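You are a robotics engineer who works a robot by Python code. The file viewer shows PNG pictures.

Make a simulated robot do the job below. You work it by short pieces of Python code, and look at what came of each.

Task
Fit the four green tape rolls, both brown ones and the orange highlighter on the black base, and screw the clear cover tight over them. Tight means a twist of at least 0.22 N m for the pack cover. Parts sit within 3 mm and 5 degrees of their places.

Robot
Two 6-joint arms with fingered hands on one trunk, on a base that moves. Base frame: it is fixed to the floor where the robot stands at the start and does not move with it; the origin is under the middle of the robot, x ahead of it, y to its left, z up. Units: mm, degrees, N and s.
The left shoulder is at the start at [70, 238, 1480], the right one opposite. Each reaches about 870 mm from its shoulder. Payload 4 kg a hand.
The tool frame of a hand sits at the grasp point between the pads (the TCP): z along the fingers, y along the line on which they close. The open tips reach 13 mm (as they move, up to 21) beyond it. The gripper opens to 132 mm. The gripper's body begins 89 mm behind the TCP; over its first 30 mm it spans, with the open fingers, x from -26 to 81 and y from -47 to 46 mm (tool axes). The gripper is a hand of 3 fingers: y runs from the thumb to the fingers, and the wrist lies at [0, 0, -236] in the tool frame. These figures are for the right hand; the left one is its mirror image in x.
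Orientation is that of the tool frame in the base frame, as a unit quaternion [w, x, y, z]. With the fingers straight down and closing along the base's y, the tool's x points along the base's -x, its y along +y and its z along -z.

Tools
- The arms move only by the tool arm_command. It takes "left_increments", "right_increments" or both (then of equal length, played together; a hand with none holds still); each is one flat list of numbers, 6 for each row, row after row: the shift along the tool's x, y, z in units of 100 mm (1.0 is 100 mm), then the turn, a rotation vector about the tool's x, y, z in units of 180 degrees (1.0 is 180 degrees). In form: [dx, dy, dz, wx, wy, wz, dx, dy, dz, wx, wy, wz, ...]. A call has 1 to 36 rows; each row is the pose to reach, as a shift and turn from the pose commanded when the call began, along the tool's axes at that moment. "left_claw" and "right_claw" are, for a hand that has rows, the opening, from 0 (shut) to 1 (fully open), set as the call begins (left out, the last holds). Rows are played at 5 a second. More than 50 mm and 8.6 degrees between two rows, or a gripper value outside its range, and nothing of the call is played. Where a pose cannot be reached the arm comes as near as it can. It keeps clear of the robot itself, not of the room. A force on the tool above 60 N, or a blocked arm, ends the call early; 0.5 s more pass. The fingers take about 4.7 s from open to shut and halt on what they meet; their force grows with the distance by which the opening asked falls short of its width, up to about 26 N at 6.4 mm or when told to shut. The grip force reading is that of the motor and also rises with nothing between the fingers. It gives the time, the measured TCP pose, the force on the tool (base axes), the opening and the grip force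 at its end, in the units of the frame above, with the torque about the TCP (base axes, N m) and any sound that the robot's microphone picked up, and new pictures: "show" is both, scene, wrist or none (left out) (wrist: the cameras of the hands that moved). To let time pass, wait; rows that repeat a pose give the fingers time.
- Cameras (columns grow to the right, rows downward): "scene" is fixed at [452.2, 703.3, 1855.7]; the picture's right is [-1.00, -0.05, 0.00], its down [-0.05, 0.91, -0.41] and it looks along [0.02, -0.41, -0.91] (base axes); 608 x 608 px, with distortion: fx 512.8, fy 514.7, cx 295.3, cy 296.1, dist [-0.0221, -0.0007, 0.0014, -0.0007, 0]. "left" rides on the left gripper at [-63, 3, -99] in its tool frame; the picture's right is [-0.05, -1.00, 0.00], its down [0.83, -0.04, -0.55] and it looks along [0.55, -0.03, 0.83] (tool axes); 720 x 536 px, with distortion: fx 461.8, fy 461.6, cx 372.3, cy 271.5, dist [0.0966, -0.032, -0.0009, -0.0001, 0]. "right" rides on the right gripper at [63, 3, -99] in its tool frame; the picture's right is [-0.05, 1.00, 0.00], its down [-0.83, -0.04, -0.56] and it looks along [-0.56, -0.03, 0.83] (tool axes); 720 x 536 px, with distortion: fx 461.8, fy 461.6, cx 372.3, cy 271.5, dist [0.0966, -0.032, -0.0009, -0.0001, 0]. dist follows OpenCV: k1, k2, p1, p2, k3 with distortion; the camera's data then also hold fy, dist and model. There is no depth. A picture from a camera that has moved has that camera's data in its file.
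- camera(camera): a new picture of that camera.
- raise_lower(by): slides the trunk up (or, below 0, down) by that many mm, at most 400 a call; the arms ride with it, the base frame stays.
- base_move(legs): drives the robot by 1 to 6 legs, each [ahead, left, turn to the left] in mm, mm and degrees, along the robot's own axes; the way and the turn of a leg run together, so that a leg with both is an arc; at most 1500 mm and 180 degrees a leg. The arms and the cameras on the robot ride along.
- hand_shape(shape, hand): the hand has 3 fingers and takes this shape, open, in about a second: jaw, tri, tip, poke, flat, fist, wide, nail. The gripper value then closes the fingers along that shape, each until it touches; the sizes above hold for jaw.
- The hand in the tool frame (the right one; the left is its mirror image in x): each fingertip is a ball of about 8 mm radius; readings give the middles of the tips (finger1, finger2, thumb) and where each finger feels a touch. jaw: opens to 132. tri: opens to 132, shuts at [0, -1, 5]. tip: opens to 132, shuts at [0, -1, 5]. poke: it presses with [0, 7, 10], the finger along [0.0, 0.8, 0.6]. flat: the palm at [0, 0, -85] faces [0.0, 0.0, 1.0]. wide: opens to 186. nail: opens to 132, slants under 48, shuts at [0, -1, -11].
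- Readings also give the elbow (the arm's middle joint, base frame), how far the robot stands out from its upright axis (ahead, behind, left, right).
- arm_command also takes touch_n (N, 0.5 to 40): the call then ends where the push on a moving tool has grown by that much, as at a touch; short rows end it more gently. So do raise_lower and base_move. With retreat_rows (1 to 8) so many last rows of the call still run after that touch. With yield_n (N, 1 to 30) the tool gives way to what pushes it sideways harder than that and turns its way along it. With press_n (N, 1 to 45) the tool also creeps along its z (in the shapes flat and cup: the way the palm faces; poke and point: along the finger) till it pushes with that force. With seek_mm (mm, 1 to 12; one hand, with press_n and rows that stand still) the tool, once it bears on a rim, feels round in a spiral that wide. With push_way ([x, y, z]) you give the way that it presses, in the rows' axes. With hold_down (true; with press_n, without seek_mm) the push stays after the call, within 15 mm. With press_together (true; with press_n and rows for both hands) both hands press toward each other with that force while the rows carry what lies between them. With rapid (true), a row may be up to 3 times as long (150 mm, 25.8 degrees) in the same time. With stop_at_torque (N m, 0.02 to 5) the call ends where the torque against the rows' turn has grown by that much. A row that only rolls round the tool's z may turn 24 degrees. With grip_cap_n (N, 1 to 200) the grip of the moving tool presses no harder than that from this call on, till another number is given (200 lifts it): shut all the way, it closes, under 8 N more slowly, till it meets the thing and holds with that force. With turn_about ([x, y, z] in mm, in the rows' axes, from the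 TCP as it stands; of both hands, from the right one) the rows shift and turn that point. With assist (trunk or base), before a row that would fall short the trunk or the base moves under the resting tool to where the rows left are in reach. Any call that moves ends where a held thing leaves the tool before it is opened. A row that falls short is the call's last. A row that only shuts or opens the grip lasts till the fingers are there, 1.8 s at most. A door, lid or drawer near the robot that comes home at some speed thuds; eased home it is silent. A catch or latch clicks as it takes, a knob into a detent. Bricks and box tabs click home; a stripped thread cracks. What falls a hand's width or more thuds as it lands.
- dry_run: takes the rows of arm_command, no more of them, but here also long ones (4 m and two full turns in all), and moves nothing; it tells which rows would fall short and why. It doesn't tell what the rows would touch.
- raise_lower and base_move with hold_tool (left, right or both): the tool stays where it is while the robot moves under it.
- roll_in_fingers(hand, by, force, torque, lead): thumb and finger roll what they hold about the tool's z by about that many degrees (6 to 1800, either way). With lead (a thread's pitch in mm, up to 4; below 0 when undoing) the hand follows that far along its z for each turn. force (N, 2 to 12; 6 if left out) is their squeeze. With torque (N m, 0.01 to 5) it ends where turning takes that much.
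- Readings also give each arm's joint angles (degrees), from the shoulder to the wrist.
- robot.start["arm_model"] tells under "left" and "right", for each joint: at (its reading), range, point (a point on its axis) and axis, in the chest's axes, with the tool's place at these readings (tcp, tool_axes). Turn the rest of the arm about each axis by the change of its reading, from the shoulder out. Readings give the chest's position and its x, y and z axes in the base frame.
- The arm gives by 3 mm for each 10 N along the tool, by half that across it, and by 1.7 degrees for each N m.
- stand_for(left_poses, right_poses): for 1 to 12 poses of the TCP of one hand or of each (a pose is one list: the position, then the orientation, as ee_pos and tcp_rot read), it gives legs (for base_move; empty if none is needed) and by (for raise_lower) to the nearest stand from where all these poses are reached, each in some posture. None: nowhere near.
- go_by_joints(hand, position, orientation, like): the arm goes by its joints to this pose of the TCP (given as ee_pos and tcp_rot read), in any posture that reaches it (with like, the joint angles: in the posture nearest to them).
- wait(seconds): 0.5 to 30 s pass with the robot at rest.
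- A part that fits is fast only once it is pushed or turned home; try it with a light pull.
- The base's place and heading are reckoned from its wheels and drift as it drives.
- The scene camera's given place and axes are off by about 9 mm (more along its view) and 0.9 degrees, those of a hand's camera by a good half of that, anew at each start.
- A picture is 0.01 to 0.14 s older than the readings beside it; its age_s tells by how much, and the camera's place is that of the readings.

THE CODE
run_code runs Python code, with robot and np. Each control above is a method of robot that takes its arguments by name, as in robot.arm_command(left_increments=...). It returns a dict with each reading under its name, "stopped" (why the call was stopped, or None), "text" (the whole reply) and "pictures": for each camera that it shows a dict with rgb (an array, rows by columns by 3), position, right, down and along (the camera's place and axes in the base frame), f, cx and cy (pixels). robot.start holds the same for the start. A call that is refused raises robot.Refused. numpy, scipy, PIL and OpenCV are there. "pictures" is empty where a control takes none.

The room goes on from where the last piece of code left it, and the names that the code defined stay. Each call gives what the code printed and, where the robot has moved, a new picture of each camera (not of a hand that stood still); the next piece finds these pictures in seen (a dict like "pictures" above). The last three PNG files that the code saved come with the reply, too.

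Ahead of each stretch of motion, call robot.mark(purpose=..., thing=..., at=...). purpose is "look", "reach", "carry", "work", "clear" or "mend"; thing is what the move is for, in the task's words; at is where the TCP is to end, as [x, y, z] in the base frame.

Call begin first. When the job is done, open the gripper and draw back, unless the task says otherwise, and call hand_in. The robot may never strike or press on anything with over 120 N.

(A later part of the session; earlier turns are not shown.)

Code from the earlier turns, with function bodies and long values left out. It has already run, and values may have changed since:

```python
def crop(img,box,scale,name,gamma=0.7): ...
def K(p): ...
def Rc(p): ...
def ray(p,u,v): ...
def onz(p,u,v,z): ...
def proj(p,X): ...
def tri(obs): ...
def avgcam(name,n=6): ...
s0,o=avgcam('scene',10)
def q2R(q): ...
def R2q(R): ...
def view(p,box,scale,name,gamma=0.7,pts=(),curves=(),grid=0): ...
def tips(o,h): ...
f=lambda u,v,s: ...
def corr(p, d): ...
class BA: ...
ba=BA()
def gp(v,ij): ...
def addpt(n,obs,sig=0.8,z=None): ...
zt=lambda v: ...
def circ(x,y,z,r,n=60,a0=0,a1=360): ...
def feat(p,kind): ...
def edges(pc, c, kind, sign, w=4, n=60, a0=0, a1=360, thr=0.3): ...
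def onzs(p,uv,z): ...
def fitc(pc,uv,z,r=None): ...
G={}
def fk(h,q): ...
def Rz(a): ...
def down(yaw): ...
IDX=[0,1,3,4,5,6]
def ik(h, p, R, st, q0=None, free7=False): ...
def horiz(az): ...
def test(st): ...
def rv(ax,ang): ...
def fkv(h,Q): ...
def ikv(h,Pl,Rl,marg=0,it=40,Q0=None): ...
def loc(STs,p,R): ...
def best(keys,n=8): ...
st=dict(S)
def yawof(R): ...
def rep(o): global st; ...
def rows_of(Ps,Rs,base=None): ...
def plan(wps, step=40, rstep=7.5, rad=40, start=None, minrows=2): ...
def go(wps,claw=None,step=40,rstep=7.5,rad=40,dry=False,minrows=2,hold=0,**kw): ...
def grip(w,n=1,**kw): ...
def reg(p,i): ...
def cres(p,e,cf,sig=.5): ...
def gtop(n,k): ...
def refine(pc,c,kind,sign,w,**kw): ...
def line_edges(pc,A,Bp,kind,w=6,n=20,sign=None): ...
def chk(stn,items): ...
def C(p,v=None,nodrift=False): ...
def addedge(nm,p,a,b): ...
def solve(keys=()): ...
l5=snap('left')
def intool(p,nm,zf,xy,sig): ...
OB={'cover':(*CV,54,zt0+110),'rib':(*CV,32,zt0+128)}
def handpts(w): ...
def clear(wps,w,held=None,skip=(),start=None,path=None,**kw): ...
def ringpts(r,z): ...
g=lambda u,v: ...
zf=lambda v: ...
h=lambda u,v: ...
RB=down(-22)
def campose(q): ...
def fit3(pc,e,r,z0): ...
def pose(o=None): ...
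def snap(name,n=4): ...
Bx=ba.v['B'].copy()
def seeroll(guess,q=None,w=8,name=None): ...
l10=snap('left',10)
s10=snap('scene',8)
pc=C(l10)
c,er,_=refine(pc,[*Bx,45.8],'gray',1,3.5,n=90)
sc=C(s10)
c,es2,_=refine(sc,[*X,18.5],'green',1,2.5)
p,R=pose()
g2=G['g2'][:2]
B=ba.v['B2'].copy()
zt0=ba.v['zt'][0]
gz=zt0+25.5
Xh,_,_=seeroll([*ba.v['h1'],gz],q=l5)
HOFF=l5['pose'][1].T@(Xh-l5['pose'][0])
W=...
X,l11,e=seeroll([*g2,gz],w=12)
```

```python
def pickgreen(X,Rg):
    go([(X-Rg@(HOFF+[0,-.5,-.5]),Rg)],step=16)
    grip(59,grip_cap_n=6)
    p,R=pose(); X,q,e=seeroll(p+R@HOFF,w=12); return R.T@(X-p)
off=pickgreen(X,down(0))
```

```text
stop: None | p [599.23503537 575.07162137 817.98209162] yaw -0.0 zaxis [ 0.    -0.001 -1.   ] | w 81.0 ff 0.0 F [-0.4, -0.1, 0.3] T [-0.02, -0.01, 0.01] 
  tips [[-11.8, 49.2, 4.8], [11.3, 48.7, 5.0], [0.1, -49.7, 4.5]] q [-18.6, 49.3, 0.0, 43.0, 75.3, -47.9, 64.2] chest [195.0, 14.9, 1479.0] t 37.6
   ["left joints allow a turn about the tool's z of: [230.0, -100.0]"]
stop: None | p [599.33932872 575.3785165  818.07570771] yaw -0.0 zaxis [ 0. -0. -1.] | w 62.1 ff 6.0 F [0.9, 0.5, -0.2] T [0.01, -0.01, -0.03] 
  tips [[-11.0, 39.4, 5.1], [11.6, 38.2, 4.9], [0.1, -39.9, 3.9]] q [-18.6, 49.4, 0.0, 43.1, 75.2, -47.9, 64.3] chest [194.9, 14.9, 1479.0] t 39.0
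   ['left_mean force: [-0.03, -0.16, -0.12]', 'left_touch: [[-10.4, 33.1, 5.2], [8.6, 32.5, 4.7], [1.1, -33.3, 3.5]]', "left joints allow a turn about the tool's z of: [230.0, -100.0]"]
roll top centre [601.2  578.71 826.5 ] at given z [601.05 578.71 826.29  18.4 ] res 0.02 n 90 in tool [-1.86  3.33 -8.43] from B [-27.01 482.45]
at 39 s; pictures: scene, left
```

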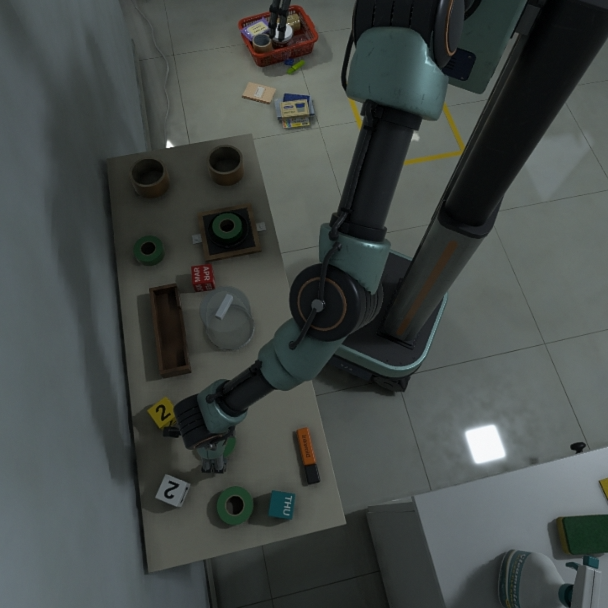

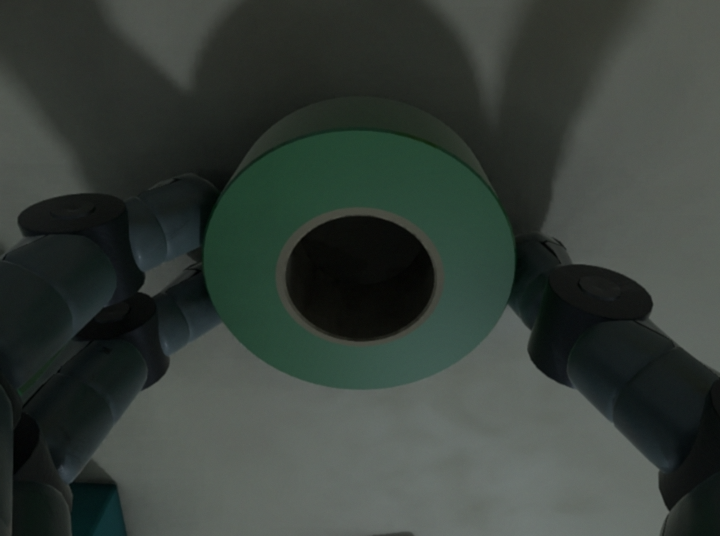

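```python
p,R=pose(); tgt=B-(RB@off)[:2]; top=839.5
robot.mark(purpose='carry',thing='green tape roll',at=[float(tgt[0]),float(tgt[1]),857])
W=[([p[0],p[1],865],down(0)),([530,520,868],down(0)),([470,400,870],down(0)),([470,275,880],down(0)),([535,160,895],down(-14)),([*tgt,898],RB),([*tgt,872],RB)]
clear(W,62,ringpts(34,18),skip=('g2',)); go(W,step=38); OB.pop('g2')
def seering(q,a0,a1):
    pc=C(q); c=[*B,ba.v['B'][2],ba.v['Br'][0]]; e=edges(pc,c,'gray',1,6,n=30,a0=a0,a1=a1); c,_=fitc(pc,e,c[2],c[3]); print('ring',c.round(2),round(_,2),len(e)); return c,e
p,R=pose(); q=snap('left',8); X,q,e=seeroll(p+R@off,q=q); c,er=seering(q,-22-70,-22+60)
view(C(q),(120,0,620,400),2.5,'a.png',curves=[e,er,proj(C(q),circ(*ba.v['k1'],33.5,90))],gamma=.45)
```

```text
clear {'cover': (35, [502.0, 219.0, 887.0]), 'wht': (35, [599.0, 575.0, 822.0]), 'g3': (33, [599.0, 575.0, 822.0]), 'stack': (13, [625.0, 94.0, 872.0]), 'wall': 84}
stop: None | p [626.19639702  95.1123943  872.31779839] yaw -22.1 zaxis [-0.003  0.002 -1.   ] | w 62.1 ff 5.6 F [-0.3, 0.8, -1.1] T [-0.02, -0.02, 0.01] 
  tips [[-11.0, 39.4, 5.1], [11.6, 38.2, 4.9], [0.1, -39.9, 3.9]] q [-7.4, 0.1, 0.0, 93.9, 0.1, -86.7, 90.3] chest [194.5, 15.3, 1478.8] t 43.3
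   ['left_touch: [[-9.7, 32.0, 5.0], [9.6, 31.8, 5.6], [1.4, -34.6, 4.4]]', "left joints allow a turn about the tool's z of: [260.0, -80.0]"]
roll top centre [629.31  96.96 881.31] at given z [628.94  97.1  880.74  18.47] res 0.05 n 90 in tool [-2.15  2.89 -8.99] from B [1.1 0.7]
ring [628.36  97.03 825.67  45.7 ] 0.08 30
at 43 s; pictures: scene, left, a.png
```

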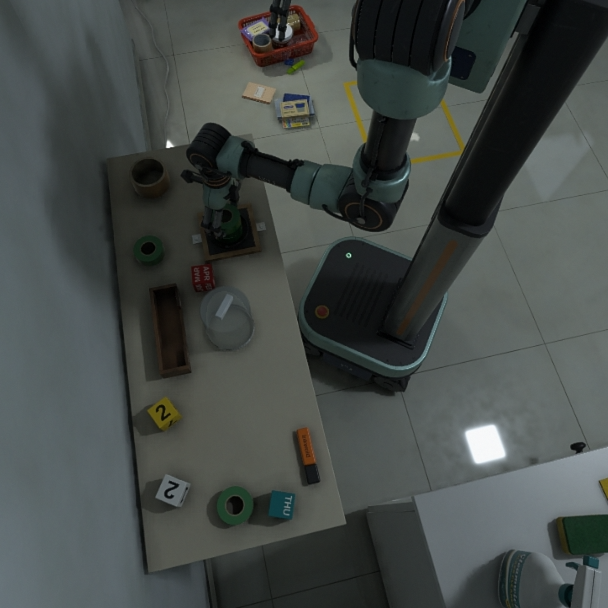

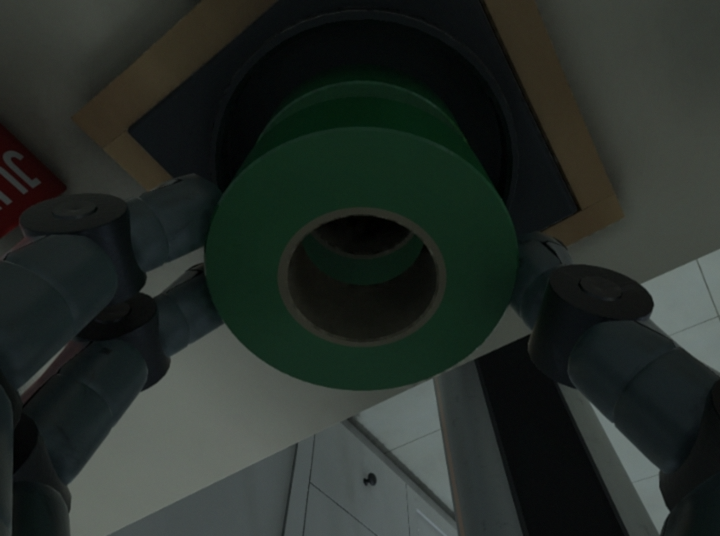

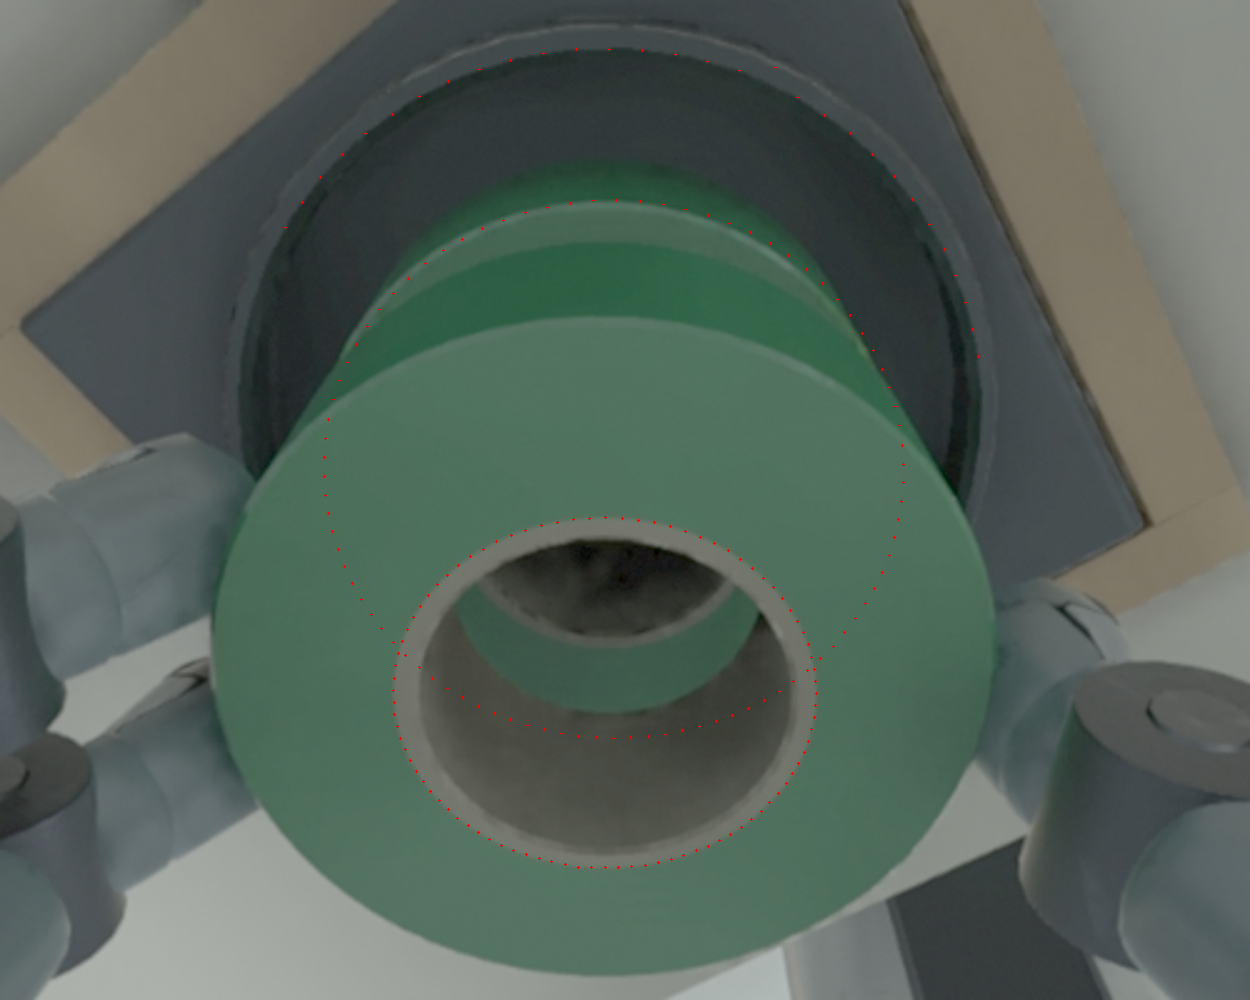

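```python
p,R=pose(); off=R.T@(X-p)
go([([p[0]-.5,p[1],854],R)],step=4,touch_n=1.5)
p,R=pose(); q=snap('left',8); X,q,e=seeroll(p+R@off,q=q); c,er=seering(q,-22-70,-22+60)
print('offset',X[:2]-c[:2])
```

```text
stop: stopped in row 7 (left hand): the force on the tool changed by as much as was asked; the commanded pose now lies on the row's line, as far along as the tool got | p [627.84168142  92.97885895 855.72048204] yaw -22.0 zaxis [-0.002 -0.    -1.   ] | w 61.8 ff 5.9 F [-0.4, -0.4, 0.2] T [-0.02, -0.02, -0.02] 
  tips [[-11.0, 39.4, 5.1], [11.6, 38.2, 4.9], [0.1, -39.9, 3.9]] q [-6.7, 0.0, 0.0, 90.1, 0.1, -83.5, 90.4] chest [194.8, 14.8, 1478.8] t 45.6
   ['left_touch: [[-10.4, 33.0, 6.1], [9.4, 32.4, 5.9], [1.3, -34.1, 3.7]]', "left joints allow a turn about the tool's z of: [260.0, -80.0]", "stopped in row 7 (left hand): the force on the tool changed by as much as was asked; the commanded pose now lies on the row's line, as far along as the tool got"]
roll top centre [630.65  94.88 864.54] at given z [630.76  94.84 864.71  18.31] res 0.01 n 90 in tool [-1.88  2.81 -8.83] from B [ 2.45 -1.39]
ring [628.87  96.23 825.67  45.7 ] 0.08 30
offset [ 1.7819231 -1.3562393]
at 46 s; pictures: scene, left
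```

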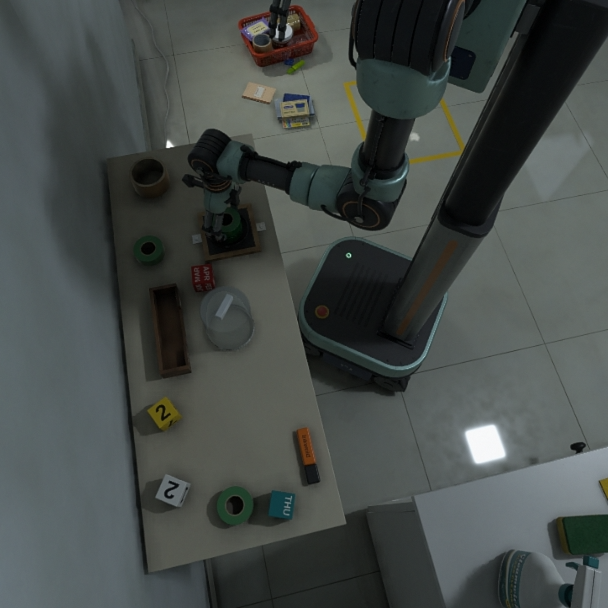

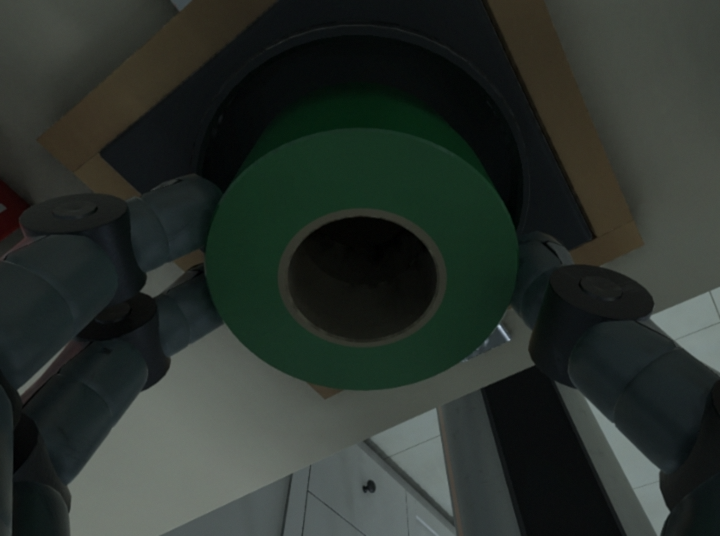

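```python
d=c[:2]-X[:2]; p,R=pose(); off=R.T@(X-p)
rep(robot.arm_command(left_increments=rows_of([p+[*(d*.2),1.0],p+[*(d*.9),1.0],p+[*(d*.9),0.3]],[R]*3)))
p,R=pose(); q=snap('left',8); X,q,e=seeroll(p+R@off,q=q); c,er=seering(q,-22-70,-22+60)
print('offset',X[:2]-c[:2])
```

```text
stop: None | p [626.21228333  95.65280707 855.25367282] yaw -22.0 zaxis [-0.002  0.001 -1.   ] | w 61.8 ff 5.9 F [0.2, 0.3, 0.8] T [-0.04, 0.01, -0.01] 
  tips [[-11.0, 39.4, 5.1], [11.6, 38.2, 4.9], [0.1, -39.9, 3.9]] q [-7.1, 0.3, 0.0, 90.5, 0.4, -83.4, 90.4] chest [194.7, 14.8, 1478.8] t 47.0
   ['left_touch: [[-9.9, 32.7, 4.8], [8.9, 32.1, 5.5], [1.5, -34.4, 4.9]]', "left joints allow a turn about the tool's z of: [260.0, -80.0]"]
roll top centre [629.06  97.52 864.1 ] at given z [629.05  97.52 864.08  18.35] res 0.02 n 90 in tool [-1.92  2.79 -8.85] from B [0.86 1.25]
ring [628.55  97.   825.67  45.7 ] 0.07 30
offset [0.51288941 0.51310026]
at 47 s; pictures: scene
```

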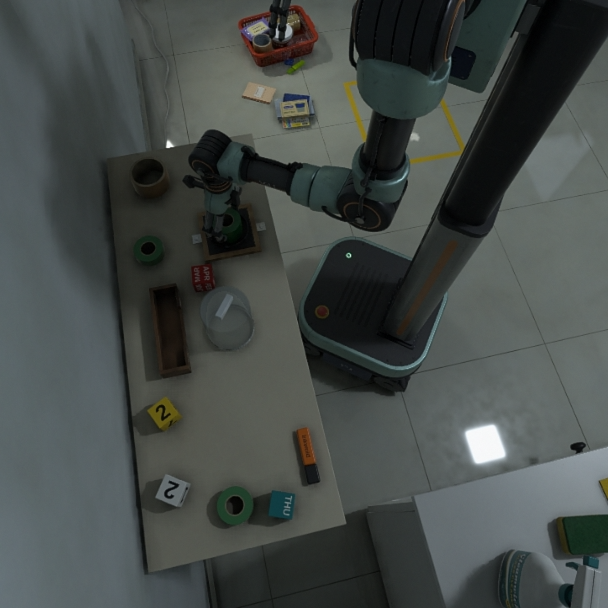

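```python
B=np.array([628.45,96.6])
def release(zup,top,w=82):
    p,R=pose(); robot.mark(purpose='clear',thing='green tape roll',at=[float(p[0]),float(p[1]),zup])
    grip(w); go([([p[0],p[1],zup],R)],step=22)
    q=snap('left',8); X,q,e=seeroll([*B,top],q=q); y=yawof(R); c,er=seering(q,y-75,y+75); print('offset',X[:2]-c[:2]); return q
l12=release(900,864.2); OB['stack']=(*B,36,865)
g3=G['g3'][:2]
W=[([530,160,895],down(-12)),([468,275,878],down(0)),([466,400,868],down(0)),([515,560,880],down(0)),([g3[0]-2,g3[1]-2,885],down(0))]
clear(W,82,skip=('g3',)); go(W,dry=True)
go(W+[([g3[0]-2,g3[1]-2,818],down(0))],dry=True)
```

```text
stop: None | p [625.72353074  95.93995291 854.18607525] yaw -22.0 zaxis [-0.002  0.003 -1.   ] | w 79.4 ff 0.0 F [0.3, -0.2, 0.1] T [-0.02, 0.0, 0.0] 
  tips [[-12.2, 48.0, 4.7], [12.0, 48.8, 4.0], [-0.5, -50.5, 4.0]] q [-7.1, 0.3, 0.0, 90.3, 0.3, -83.3, 90.4] chest [194.8, 14.8, 1478.8] t 48.1
   ['left_mean force: [0.02, -0.22, 0.16]', "left joints allow a turn about the tool's z of: [260.0, -80.0]"]
stop: None | p [626.78429482  95.02481944 900.72513242] yaw -22.1 zaxis [-0.002  0.001 -1.   ] | w 79.5 ff 0.1 F [-0.2, 0.1, 0.7] T [0.0, 0.01, -0.01] 
  tips [[-12.2, 48.0, 4.7], [12.0, 48.8, 4.0], [-0.5, -50.5, 4.0]] q [-8.1, 0.2, 0.0, 99.7, 0.2, -91.7, 90.4] chest [194.7, 14.8, 1478.8] t 49.3
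   ["left joints allow a turn about the tool's z of: [260.0, -80.0]"]
roll top centre [629.16  97.81 864.99] at given z [628.82  97.94 864.2   18.46] res 0.01 n 90 in tool [-1.22  3.47 35.74] from B [0.71 1.21]
ring [628.82  96.72 825.67  45.7 ] 0.11 30
offset [0.33671135 1.09607844]
clear {'cover': (33, [500.0, 216.0, 887.0]), 'thu': (30, [535.0, 625.0, 882.0]), 'stack': (24, [624.0, 97.0, 901.0]), 'wall': 95}
19 every row is in reach
left fingertips at the last pose, as now bent (base frame): [[565.0, 739.0, 879.0], [541.0, 740.0, 879.0], [553.0, 641.0, 880.0]]
21 left hand would fall short: row 19, 20, 21 (row 19: the arm is stretched; short by 12.0 mm and 0.0 degrees; the last pose is in reach with the trunk moved by -100.0 mm; with assist the robot looks for a place from which the rows are in reach)
left fingertips at the last pose, as now bent (base frame): [[564.0, 739.0, 812.0], [540.0, 740.0, 812.0], [553.0, 641.0, 813.0]]
at 49 s; pictures: scene, left
```

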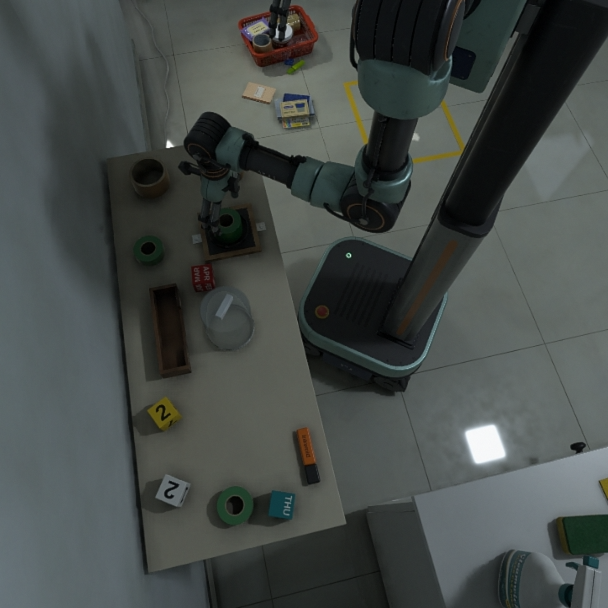

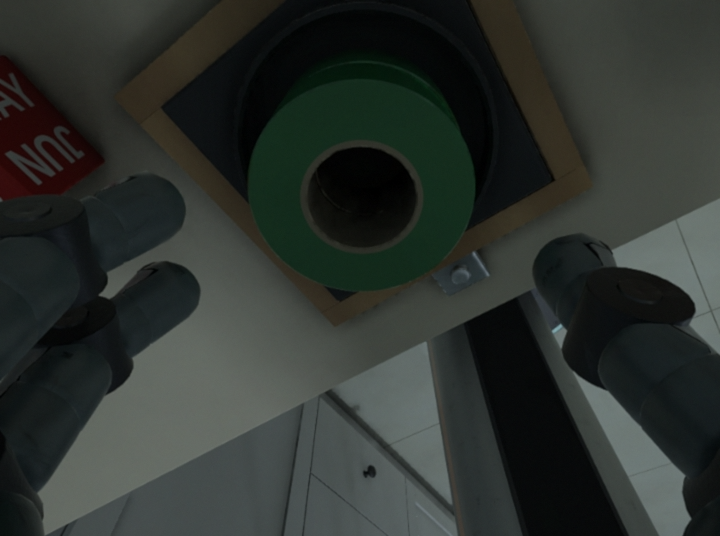

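```python
robot.mark(purpose='reach',thing='green tape roll',at=[float(g3[0]),float(g3[1]),818])
W=[([530,160,895],down(-12)),([468,275,878],down(0)),([466,400,870],down(0)),([515,560,890],down(0)),([g3[0]-2,g3[1]-2,940],down(0))]
go(W,dry=True); go(W,claw=84)
X,q,e=seeroll([*g3,gz],w=12)
assert np.linalg.norm((q['pose'][1].T@(X-q['pose'][0])-HOFF)[:2])<8
rep(robot.raise_lower(by=-88))
X,l13,e=seeroll([*g3,gz],w=12)
```

```text
19 left hand would fall short: row 13, 14, 15, 16, 17, 18, 19 (row 13: joint 1 at its end (1 is at the shoulder); short by 30.0 mm and 0.0 degrees; another posture of the arm reaches the last pose; with assist the robot looks for a place from which the rows are in reach)
left fingertips at the last pose, as now bent (base frame): [[565.0, 739.0, 934.0], [541.0, 740.0, 934.0], [553.0, 641.0, 935.0]]
stop: None | p [487.53726301 477.43729301 876.87681327] yaw 0.2 zaxis [-0.003 -0.    -1.   ] | w 82.6 ff 0.1 F [0.4, -0.7, 0.8] T [-0.02, -0.02, -0.02] 
  tips [[-12.2, 49.8, 4.5], [12.0, 48.8, 4.0], [0.1, -50.8, 4.2]] q [-66.5, 68.3, 0.0, 94.5, 59.8, -25.6, 122.1] chest [193.8, 15.0, 1479.2] t 52.4
   ['left hand out of reach, approached as far as the arm can: row 13 (row 13: joint 1 at its end (1 is at the shoulder); short by 31.0 mm and 0.0 degrees)', "left joints allow a turn about the tool's z of: [290.0, -50.0]"]
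roll top centre [483.51 620.09 731.03] at given z [509.14 564.69 826.17  10.99] res 0.44 n 71 in tool [  3.12 142.72 145.8 ] from B [-144.94  523.49]
Traceback (most recent call last):
  File "code38", line 5, in <module>
    assert np.linalg.norm((q['pose'][1].T@(X-q['pose'][0])-HOFF)[:2])<8
           ^^^^^^^^^^^^^^^^^^^^^^^^^^^^^^^^^^^^^^^^^^^^^^^^^^^^^^^^^^^^
AssertionError
at 52 s; pictures: scene, left
```

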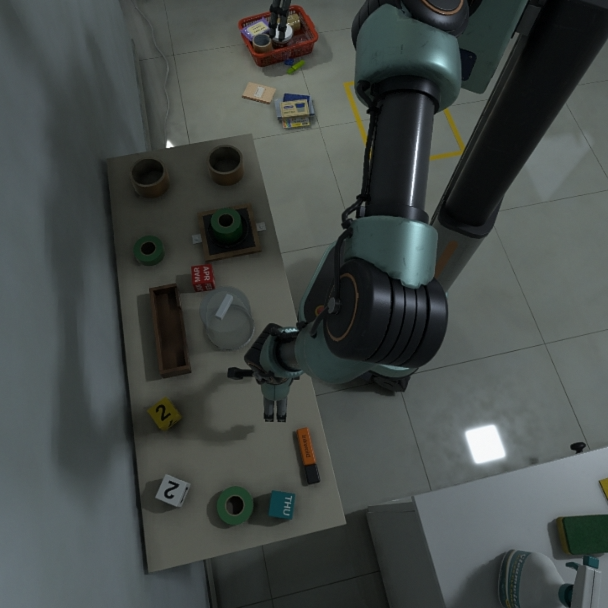

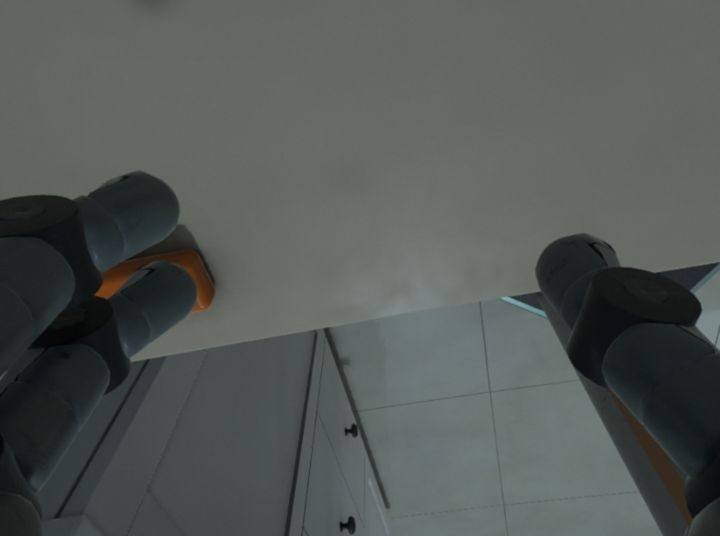

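```python
def go(wps,claw=None,step=40,rstep=7.5,rad=40,dry=False,minrows=2,hold=0,**kw):
    b=pose(); Ps,Rs=plan(wps,step,rstep,rad,start=b,minrows=minrows)
    if hold: Ps=list(Ps)+[Ps[-1]]*hold; Rs=list(Rs)+[Rs[-1]]*hold
    rows=rows_of(Ps,Rs,b); t=robot.dry_run(left_increments=rows)['text']
    if dry: print(len(Ps),t); return
    if 'every row is in reach' not in t: raise RuntimeError(t)
    if claw is not None: kw['left_claw']=float(np.clip(claw/132,0,1))
    return rep(robot.arm_command(left_increments=rows,**kw))
STN=(190.3,14.1,-22.3)
def jpath(wps,cz=1479,start=None,q0=None,every=2,path=None,**kw):
    Ps,Rs=path or plan(wps,start=start,**kw); q=q0 if q0 is not None else st['left_joint angles']; Q=[];Er=[]
    for i,(p,R) in enumerate(zip(Ps,Rs)):
        q,e,pts=ik('left',p,R,(*STN,cz),q0=q); Q.append(q); Er.append(e)
        if every and (i%every==0 or i==len(Ps)-1): print('  ',i+1,p.round(),q[IDX].round(),round(e,1))
    Q=np.array(Q); print('rows',len(Ps),'min',Q[:,IDX].min(0).round(),'max',Q[:,IDX].max(0).round(),'err',round(max(Er),1)); return Q
W=[([545,555,868],down(0)),([g3[0]-2,g3[1]-2,908],down(0))]
jpath(W,every=1); go(W,dry=True); clear(W,82,skip=('g3',))
```

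```text
1 [496. 489. 876.] [-65.  68.  91.  65. -26. 115.] 0.0
   2 [512. 511. 873.] [-61.  67.  86.  74. -28. 104.] 0.0
   3 [534. 542. 871.] [-55.  65.  77.  84. -32.  90.] 0.0
   4 [546. 578. 875.] [-51.  64.  68.  93. -35.  77.] 0.0
   5 [550. 615. 886.] [-48.  65.  61. 101. -38.  66.] 0.0
   6 [553. 652. 896.] [-43.  64.  51. 106. -43.  55.] 0.0
   7 [555. 679. 904.] [-37.  63.  41. 106. -48.  48.] 0.0
   8 [556. 692. 908.] [-31.  62.  34. 105. -51.  43.] 0.0
rows 8 min [-65.  62.  34.  65. -51.  43.] max [-31.  68.  91. 106. -26. 115.] err 0.0
8 every row is in reach
left fingertips at the last pose, as now bent (base frame): [[569.0, 741.0, 903.0], [545.0, 740.0, 903.0], [557.0, 640.0, 904.0]]
clear {'wall': 95}
at 52 s; pictures: scene
```

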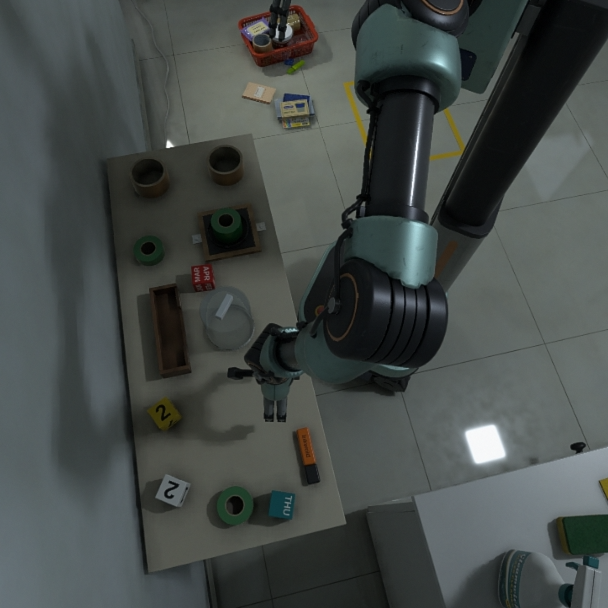

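```python
robot.mark(purpose='reach',thing='green tape roll',at=[float(g3[0]),float(g3[1]),818])
go([([545,555,868],down(0)),([g3[0]-2,g3[1]-1.5,914],down(0))],step=32)
X,q,e=seeroll([*g3,gz],w=12)
assert np.linalg.norm((q['pose'][1].T@(X-q['pose'][0])-HOFF)[:2])<8
rep(robot.raise_lower(by=float(841-q['pose'][0][2])))
X,l13,e=seeroll([*g3,gz],w=12)
```

```text
stop: None | p [556.42017741 691.57622247 915.2899791 ] yaw 0.3 zaxis [-0.003  0.    -1.   ] | w 82.6 ff 0.0 F [-0.7, 0.0, 0.7] T [0.01, -0.01, -0.01] 
  tips [[-12.2, 49.8, 4.5], [12.0, 48.8, 4.0], [0.1, -50.8, 4.2]] q [-37.1, 64.1, 0.0, 39.1, 109.0, -49.5, 45.9] chest [194.1, 17.0, 1479.7] t 55.6
   ["left joints allow a turn about the tool's z of: [210.0, -120.0]"]
roll top centre [558.25 694.76 828.43] at given z [557.52 694.74 826.17  18.58] res 0.02 n 90 in tool [-2.11  3.16 86.86] from B [-70.2  598.16]
stop: None | p [556.96087974 692.83827198 840.1223842 ] yaw 0.3 zaxis [-0.007 -0.    -1.   ] | w 82.6 ff 0.1 F [0.2, -1.0, -0.5] T [-0.05, 0.04, -0.01] 
  tips [[-12.2, 49.8, 4.5], [12.0, 48.8, 4.0], [0.1, -50.8, 4.2]] q [-36.7, 64.0, 0.0, 38.7, 108.7, -49.8, 45.7] chest [194.1, 15.0, 1404.6] t 57.0
   []
roll top centre [558.08 694.88 826.55] at given z [557.87 694.87 826.17  18.41] res 0.03 n 90 in tool [-1.22  2.04 13.56] from B [-70.37 598.28]
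at 57 s; pictures: scene, right, left
```

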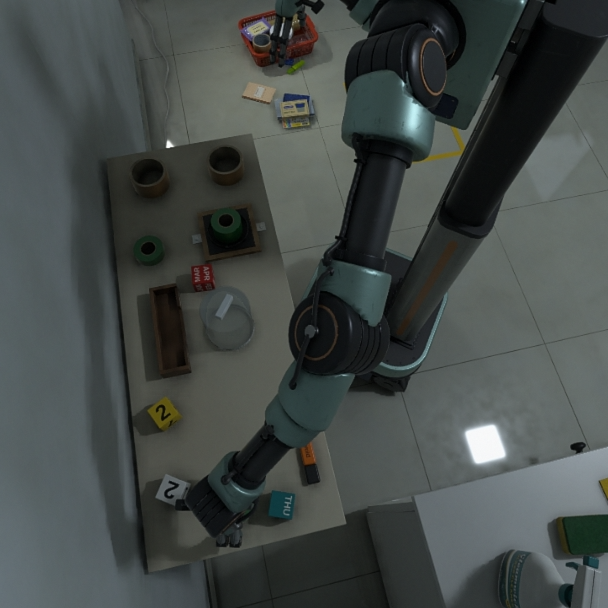

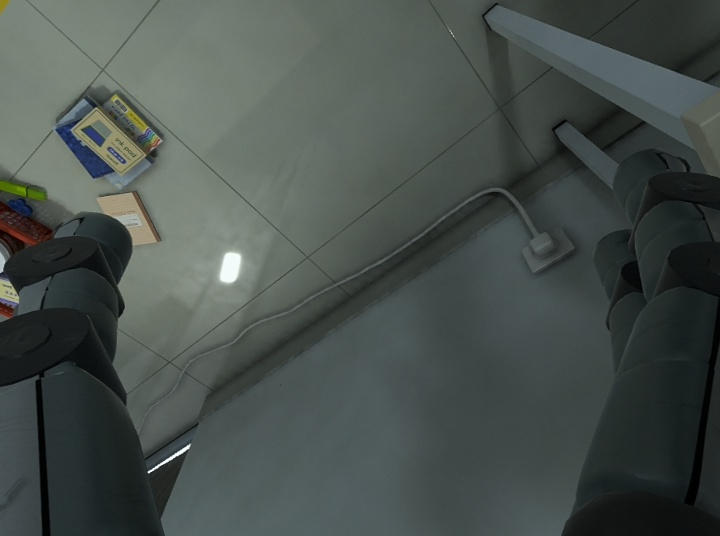

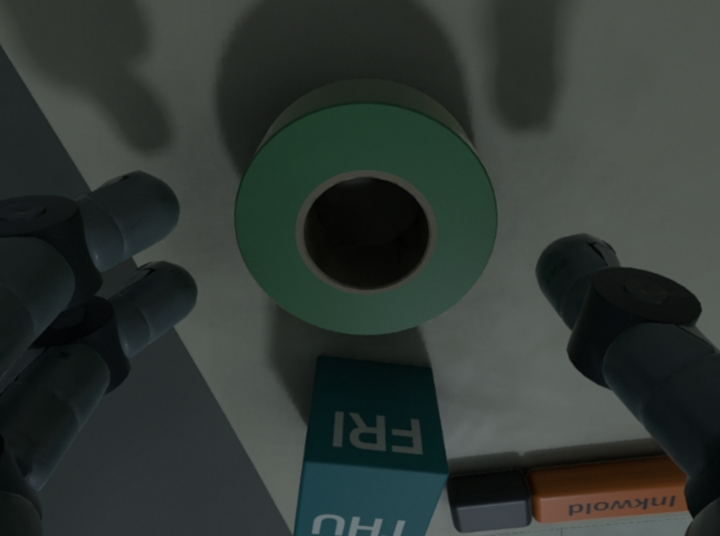

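```python
off=pickgreen(X,down(0))
```

```text
stop: None | p [557.54307228 691.38969212 817.94280644] yaw -0.2 zaxis [ 0.003 -0.001 -1.   ] | w 82.6 ff 0.0 F [-0.1, 0.3, 0.1] T [0.03, 0.0, -0.01] 
  tips [[-12.2, 49.8, 4.5], [12.0, 48.8, 4.0], [0.1, -50.8, 4.2]] q [-24.6, 59.2, 0.0, 28.6, 100.7, -52.4, 40.2] chest [194.4, 14.7, 1404.7] t 58.0
   ["left joints allow a turn about the tool's z of: [210.0, -130.0]"]
stop: None | p [557.96103821 692.1330406  818.26370832] yaw -0.2 zaxis [ 0.004  0.    -1.   ] | w 61.5 ff 6.3 F [1.2, 0.6, 0.4] T [0.07, 0.0, 0.04] 
  tips [[-12.2, 39.0, 5.4], [12.0, 38.6, 4.5], [-0.2, -40.4, 4.0]] q [-24.8, 59.2, 0.0, 28.8, 100.7, -52.3, 40.4] chest [194.0, 14.8, 1404.7] t 59.5
   ['left_mean force: [0.18, -0.07, 0.0]', 'left_touch: [[-10.3, 33.5, 5.1], [9.6, 32.9, 5.0], [-0.7, -33.2, 3.1]]', "left joints allow a turn about the tool's z of: [210.0, -130.0]"]
roll top centre [558.12 695.18 826.46] at given z [558.14 695.18 826.48  18.34] res 0.02 n 90 in tool [-0.18  3.05 -8.19] from B [-70.33 598.58]
at 60 s; pictures: scene, left
```

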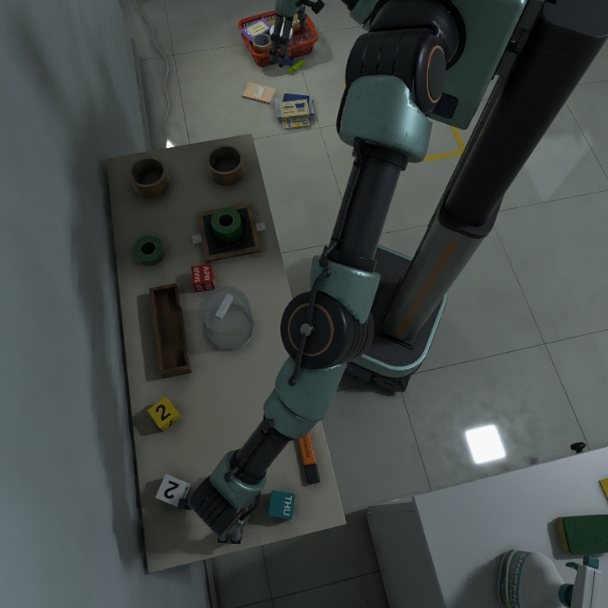

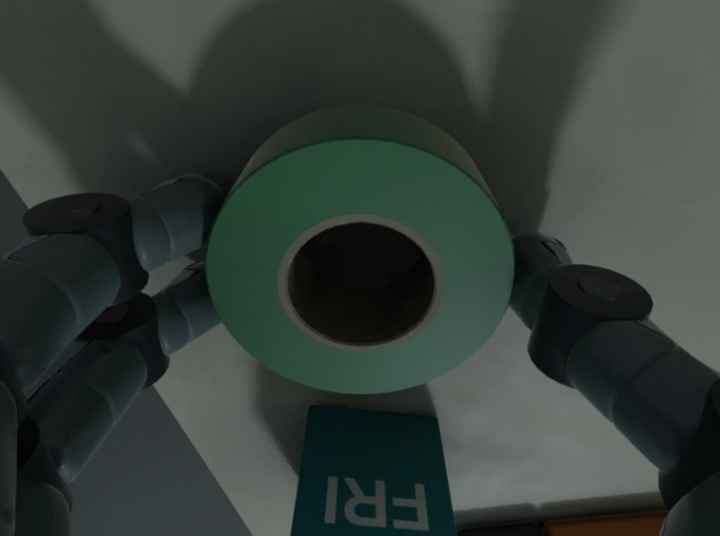

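```python
tgt=B-(RB@off)[:2]
robot.mark(purpose='carry',thing='green tape roll',at=[float(tgt[0]),float(tgt[1]),881])
rep(robot.raise_lower(by=75))
W=[([548,555,858],down(0)),([472,405,858],down(0)),([470,275,880],down(0)),([535,160,915],down(-14)),([*tgt,924],RB),([*tgt,888],RB)]
clear(W,62,ringpts(34,18),skip=('g3',)); jpath(W,every=0); go(W,step=38); OB.pop('g3')
def seeboth(off):
    p,R=pose(); q=snap('left',8); X,q,e=seeroll(p+R@off,q=q); y=yawof(R); c,er=seering(q,y-55,y+55)
    print('offset',(X[:2]-c[:2]).round(2)); return X,c,q
X,c,q=seeboth(off)
```

```text
stop: None | p [558.40331045 690.78652678 891.96808184] yaw -0.2 zaxis [ 0.002 -0.002 -1.   ] | w 61.5 ff 5.7 F [0.4, -0.3, -0.4] T [-0.02, -0.02, -0.02] 
  tips [[-12.0, 38.7, 6.4], [12.0, 38.6, 4.5], [-0.2, -40.4, 4.0]] q [-24.5, 59.1, 0.0, 28.6, 100.5, -52.3, 40.3] chest [194.6, 15.0, 1480.2] t 61.0
   ['left_touch: [[-10.1, 32.7, 5.2], [10.0, 33.3, 4.8], [-0.3, -33.1, 3.6]]']
clear {'cover': (39, [498.0, 225.0, 895.0]), 'thu': (33, [556.0, 661.0, 885.0]), 'stack': (5, [627.0, 94.0, 888.0]), 'wall': 94}
rows 20 min [-57.   0.  34.   0. -95.  45.] max [ -8.  61. 118. 101. -34. 129.] err 0.0
stop: None | p [626.0663423   93.93709605 887.67983252] yaw -21.7 zaxis [ 0.007  0.005 -1.   ] | w 61.5 ff 6.2 F [0.2, 0.3, -1.7] T [-0.03, 0.01, 0.0] 
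  tips [[-12.0, 38.7, 6.4], [12.0, 38.6, 4.5], [-0.2, -40.4, 4.0]] q [-8.3, -0.3, 0.0, 97.7, -0.8, -89.1, 90.6] chest [195.1, 14.3, 1479.4] t 66.2
   ['left_touch: [[-9.9, 32.6, 5.9], [10.1, 33.2, 5.2], [0.5, -33.3, 4.0]]', "left joints allow a turn about the tool's z of: [260.0, -80.0]"]
roll top centre [627.7   96.28 896.42] at given z [627.35  96.41 895.89  18.46] res 0.07 n 90 in tool [-0.69  2.85 -8.71] from B [-0.75 -0.32]
ring [629.12  96.74 825.67  45.7 ] 0.05 30
offset [-1.43 -0.46]
at 66 s; pictures: scene, right, left
```

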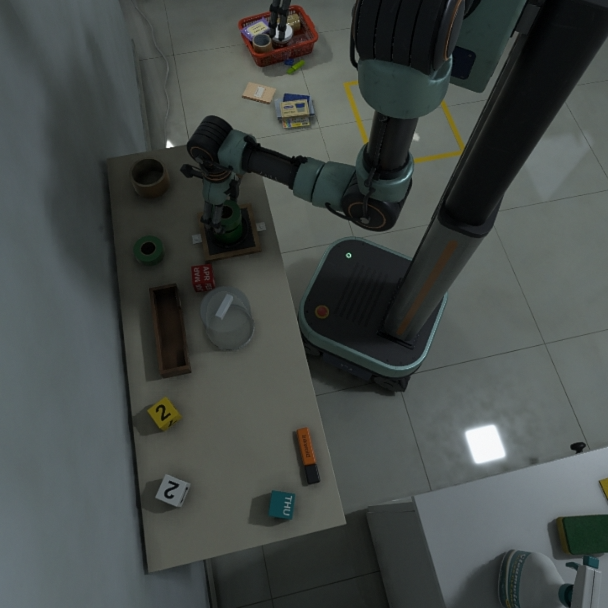

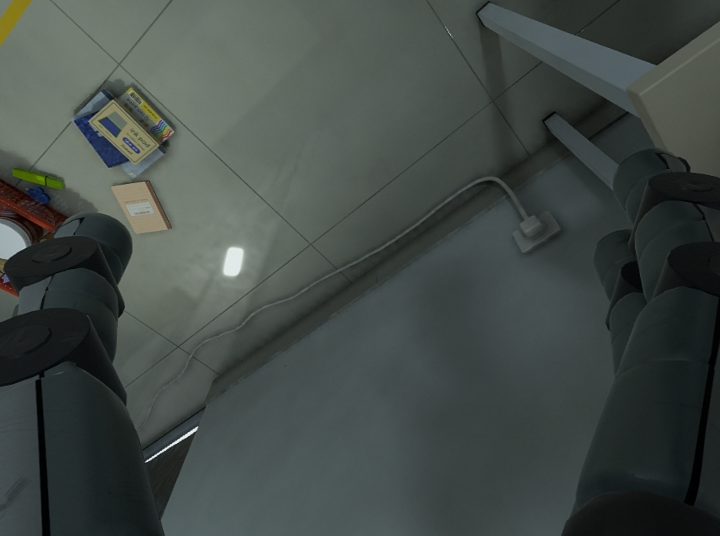

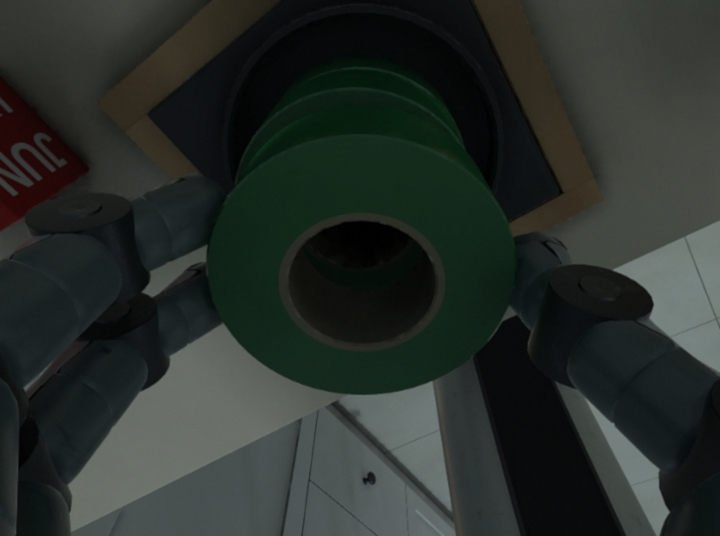

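```python
p,R=pose(); off=R.T@(X-p); d=(c[:2]-X[:2])*.8+[0,.3]
go([([p[0]+d[0],p[1]+d[1],883],R),([p[0]+d[0],p[1]+d[1],878],R)],step=3,touch_n=1.5)
X,c,q=seeboth(off)
```

```text
stop: stopped in row 6 (left hand): the force on the tool changed by as much as was asked; the commanded pose now lies on the row's line, as far along as the tool got | p [626.38336507  94.5205853  879.37014705] yaw -22.1 zaxis [ 0.007  0.004 -1.   ] | w 61.5 ff 6.0 F [0.3, -0.2, 0.3] T [-0.06, 0.0, 0.03] 
  tips [[-12.0, 38.7, 6.4], [12.0, 38.6, 4.5], [-0.2, -40.4, 4.0]] q [-7.9, 0.1, 0.0, 95.7, -0.3, -87.5, 90.3] chest [195.2, 14.2, 1479.4] t 68.2
   ['left_touch: [[-9.4, 32.5, 5.3], [10.2, 33.4, 5.4], [-0.3, -32.8, 4.5]]', "left joints allow a turn about the tool's z of: [260.0, -80.0]", "stopped in row 6 (left hand): the force on the tool changed by as much as was asked; the commanded pose now lies on the row's line, as far along as the tool got"]
roll top centre [627.63  97.03 887.74] at given z [627.87  96.94 888.11  18.27] res 0.01 n 90 in tool [-0.25  2.85 -8.35] from B [-0.82  0.43]
ring [628.08  95.71 825.67  45.7 ] 0.07 30
offset [-0.45  1.32]
at 68 s; pictures: scene, left
```

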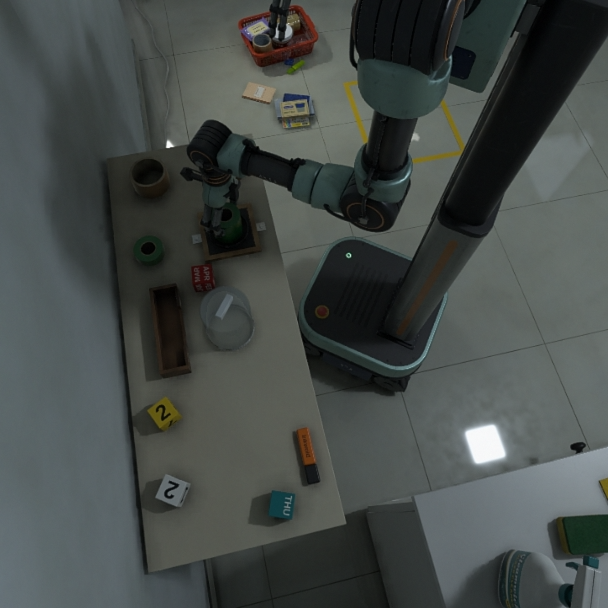

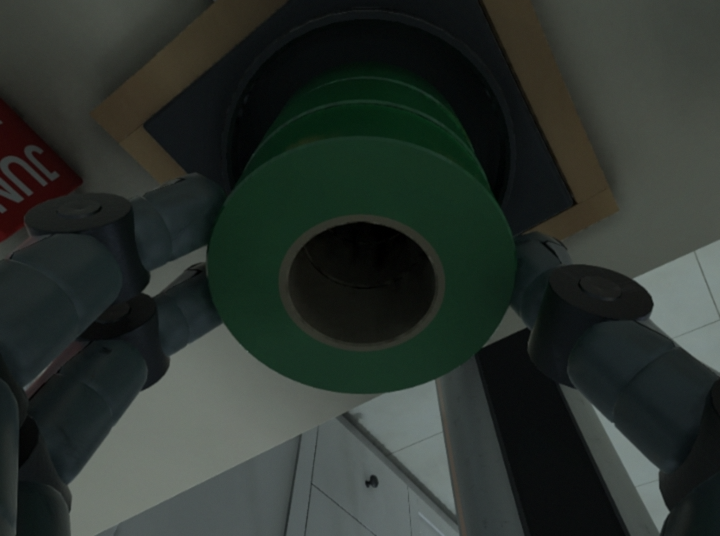

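```python
l14=release(922,888.2); OB['stack']=(*B,36,889)
g4=G['g4'][:2]+[0,1]; R4=down(-160); t4=g4-(R4@[0,1.5,0])[:2]
W=[([705,115,925],down(-95)),([785,146,895],down(-157)),([*t4,868],R4),([*t4,850],R4)]
clear(W+[([*t4,818],R4)],82,skip=('g4',)); jpath(W,every=0); go(W+[([*t4,818],R4)],dry=True)
print([onz(C(s0),*a,zt0+35).round() for a in[(149.5,288),(176,283.5)]])
```

```text
stop: None | p [626.28531297  94.73557189 879.29346927] yaw -22.2 zaxis [ 0.007  0.005 -1.   ] | w 80.9 ff 0.1 F [-0.2, 1.1, -0.1] T [0.01, 0.05, 0.0] 
  tips [[-12.1, 49.3, 5.6], [12.2, 49.2, 5.6], [-0.4, -49.5, 4.2]] q [-7.9, 0.0, 0.0, 95.7, -0.4, -87.5, 90.3] chest [195.2, 14.2, 1479.4] t 69.4
   ['left_mean force: [0.03, -0.17, -0.02]', "left joints allow a turn about the tool's z of: [260.0, -80.0]"]
stop: None | p [627.13996337  95.71152768 921.71524616] yaw -22.0 zaxis [ 0.007  0.006 -1.   ] | w 80.9 ff 0.2 F [0.3, 0.6, 0.9] T [0.0, -0.02, -0.02] 
  tips [[-12.1, 49.3, 5.6], [12.2, 49.2, 5.6], [-0.4, -49.5, 4.2]] q [-8.4, 0.1, 0.0, 103.8, -0.4, -95.1, 90.3] chest [195.2, 14.1, 1479.4] t 70.7
   ["left joints allow a turn about the tool's z of: [260.0, -80.0]"]
roll top centre [628.17  98.64 888.68] at given z [627.96  98.72 888.2   18.42] res 0.01 n 90 in tool [ 0.28  2.83 33.06] from B [-0.28  2.04]
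ring [628.59  97.28 825.67  45.7 ] 0.1 26
offset [-0.41956076  1.3574085 ]
clear {'tray0': (11, [807.0, 158.0, 818.0]), 'stack': (18, [706.0, 117.0, 921.0]), 'wall': 16}
rows 22 min [ -8.   1.  47.   0. -95. -57.] max [ 25.  14. 103.  13. -72.  88.] err 0.0
22 every row is in reach
left fingertips at the last pose, as now bent (base frame): [[813.0, 106.0, 812.0], [836.0, 114.0, 812.0], [790.0, 203.0, 813.0]]
[array([784., 262., 836.]), array([727., 248., 836.])]
at 71 s; pictures: scene, left
```

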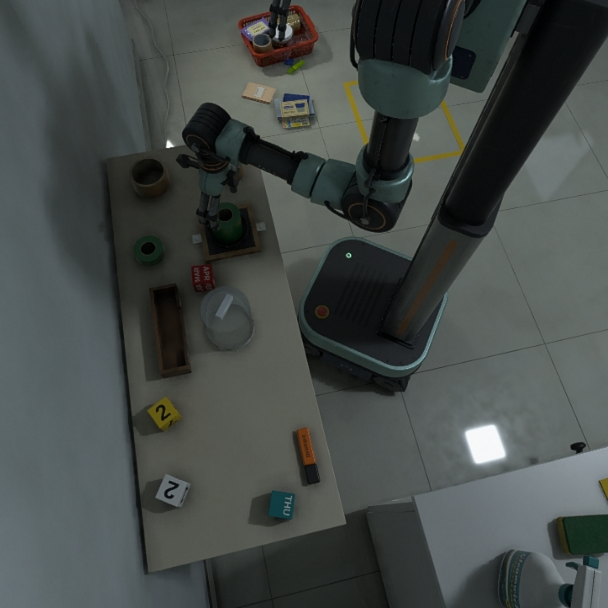

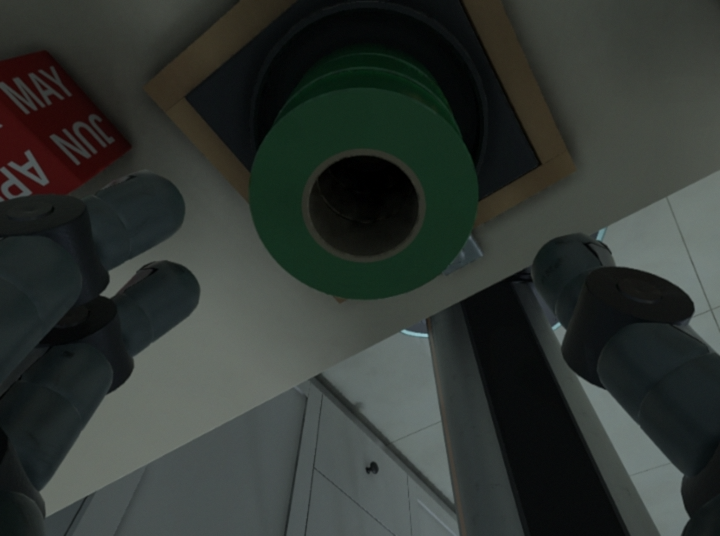

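```python
robot.mark(purpose='reach',thing='green tape roll',at=[float(t4[0]),float(t4[1]),818])
go(W,rstep=8.2)
X,l15,e=seeroll([*g4,gz],w=16)
view(C(l15),(0,0,720,536),1.5,'a.png',curves=[e],gamma=.55)
```

```text
stop: None | p [807.6555314  156.33824606 850.16083919] yaw -160.1 zaxis [-0.003 -0.008 -1.   ] | w 80.9 ff 0.1 F [-0.1, -0.2, 0.8] T [-0.02, -0.04, 0.0] 
  tips [[-12.1, 49.3, 5.6], [12.2, 49.2, 5.6], [-0.4, -49.5, 4.2]] q [24.0, 13.4, 0.0, 47.9, 13.3, -72.8, -57.2] chest [195.7, 12.6, 1479.2] t 75.1
   ["left joints allow a turn about the tool's z of: [110.0, -230.0]"]
roll top centre [806.2  152.06 828.26] at given z [807.17 152.41 826.17  18.68] res 0.02 n 90 in tool [-2.72  3.39 21.94] from B [177.75  55.46]
at 75 s; pictures: scene, left, a.png
```

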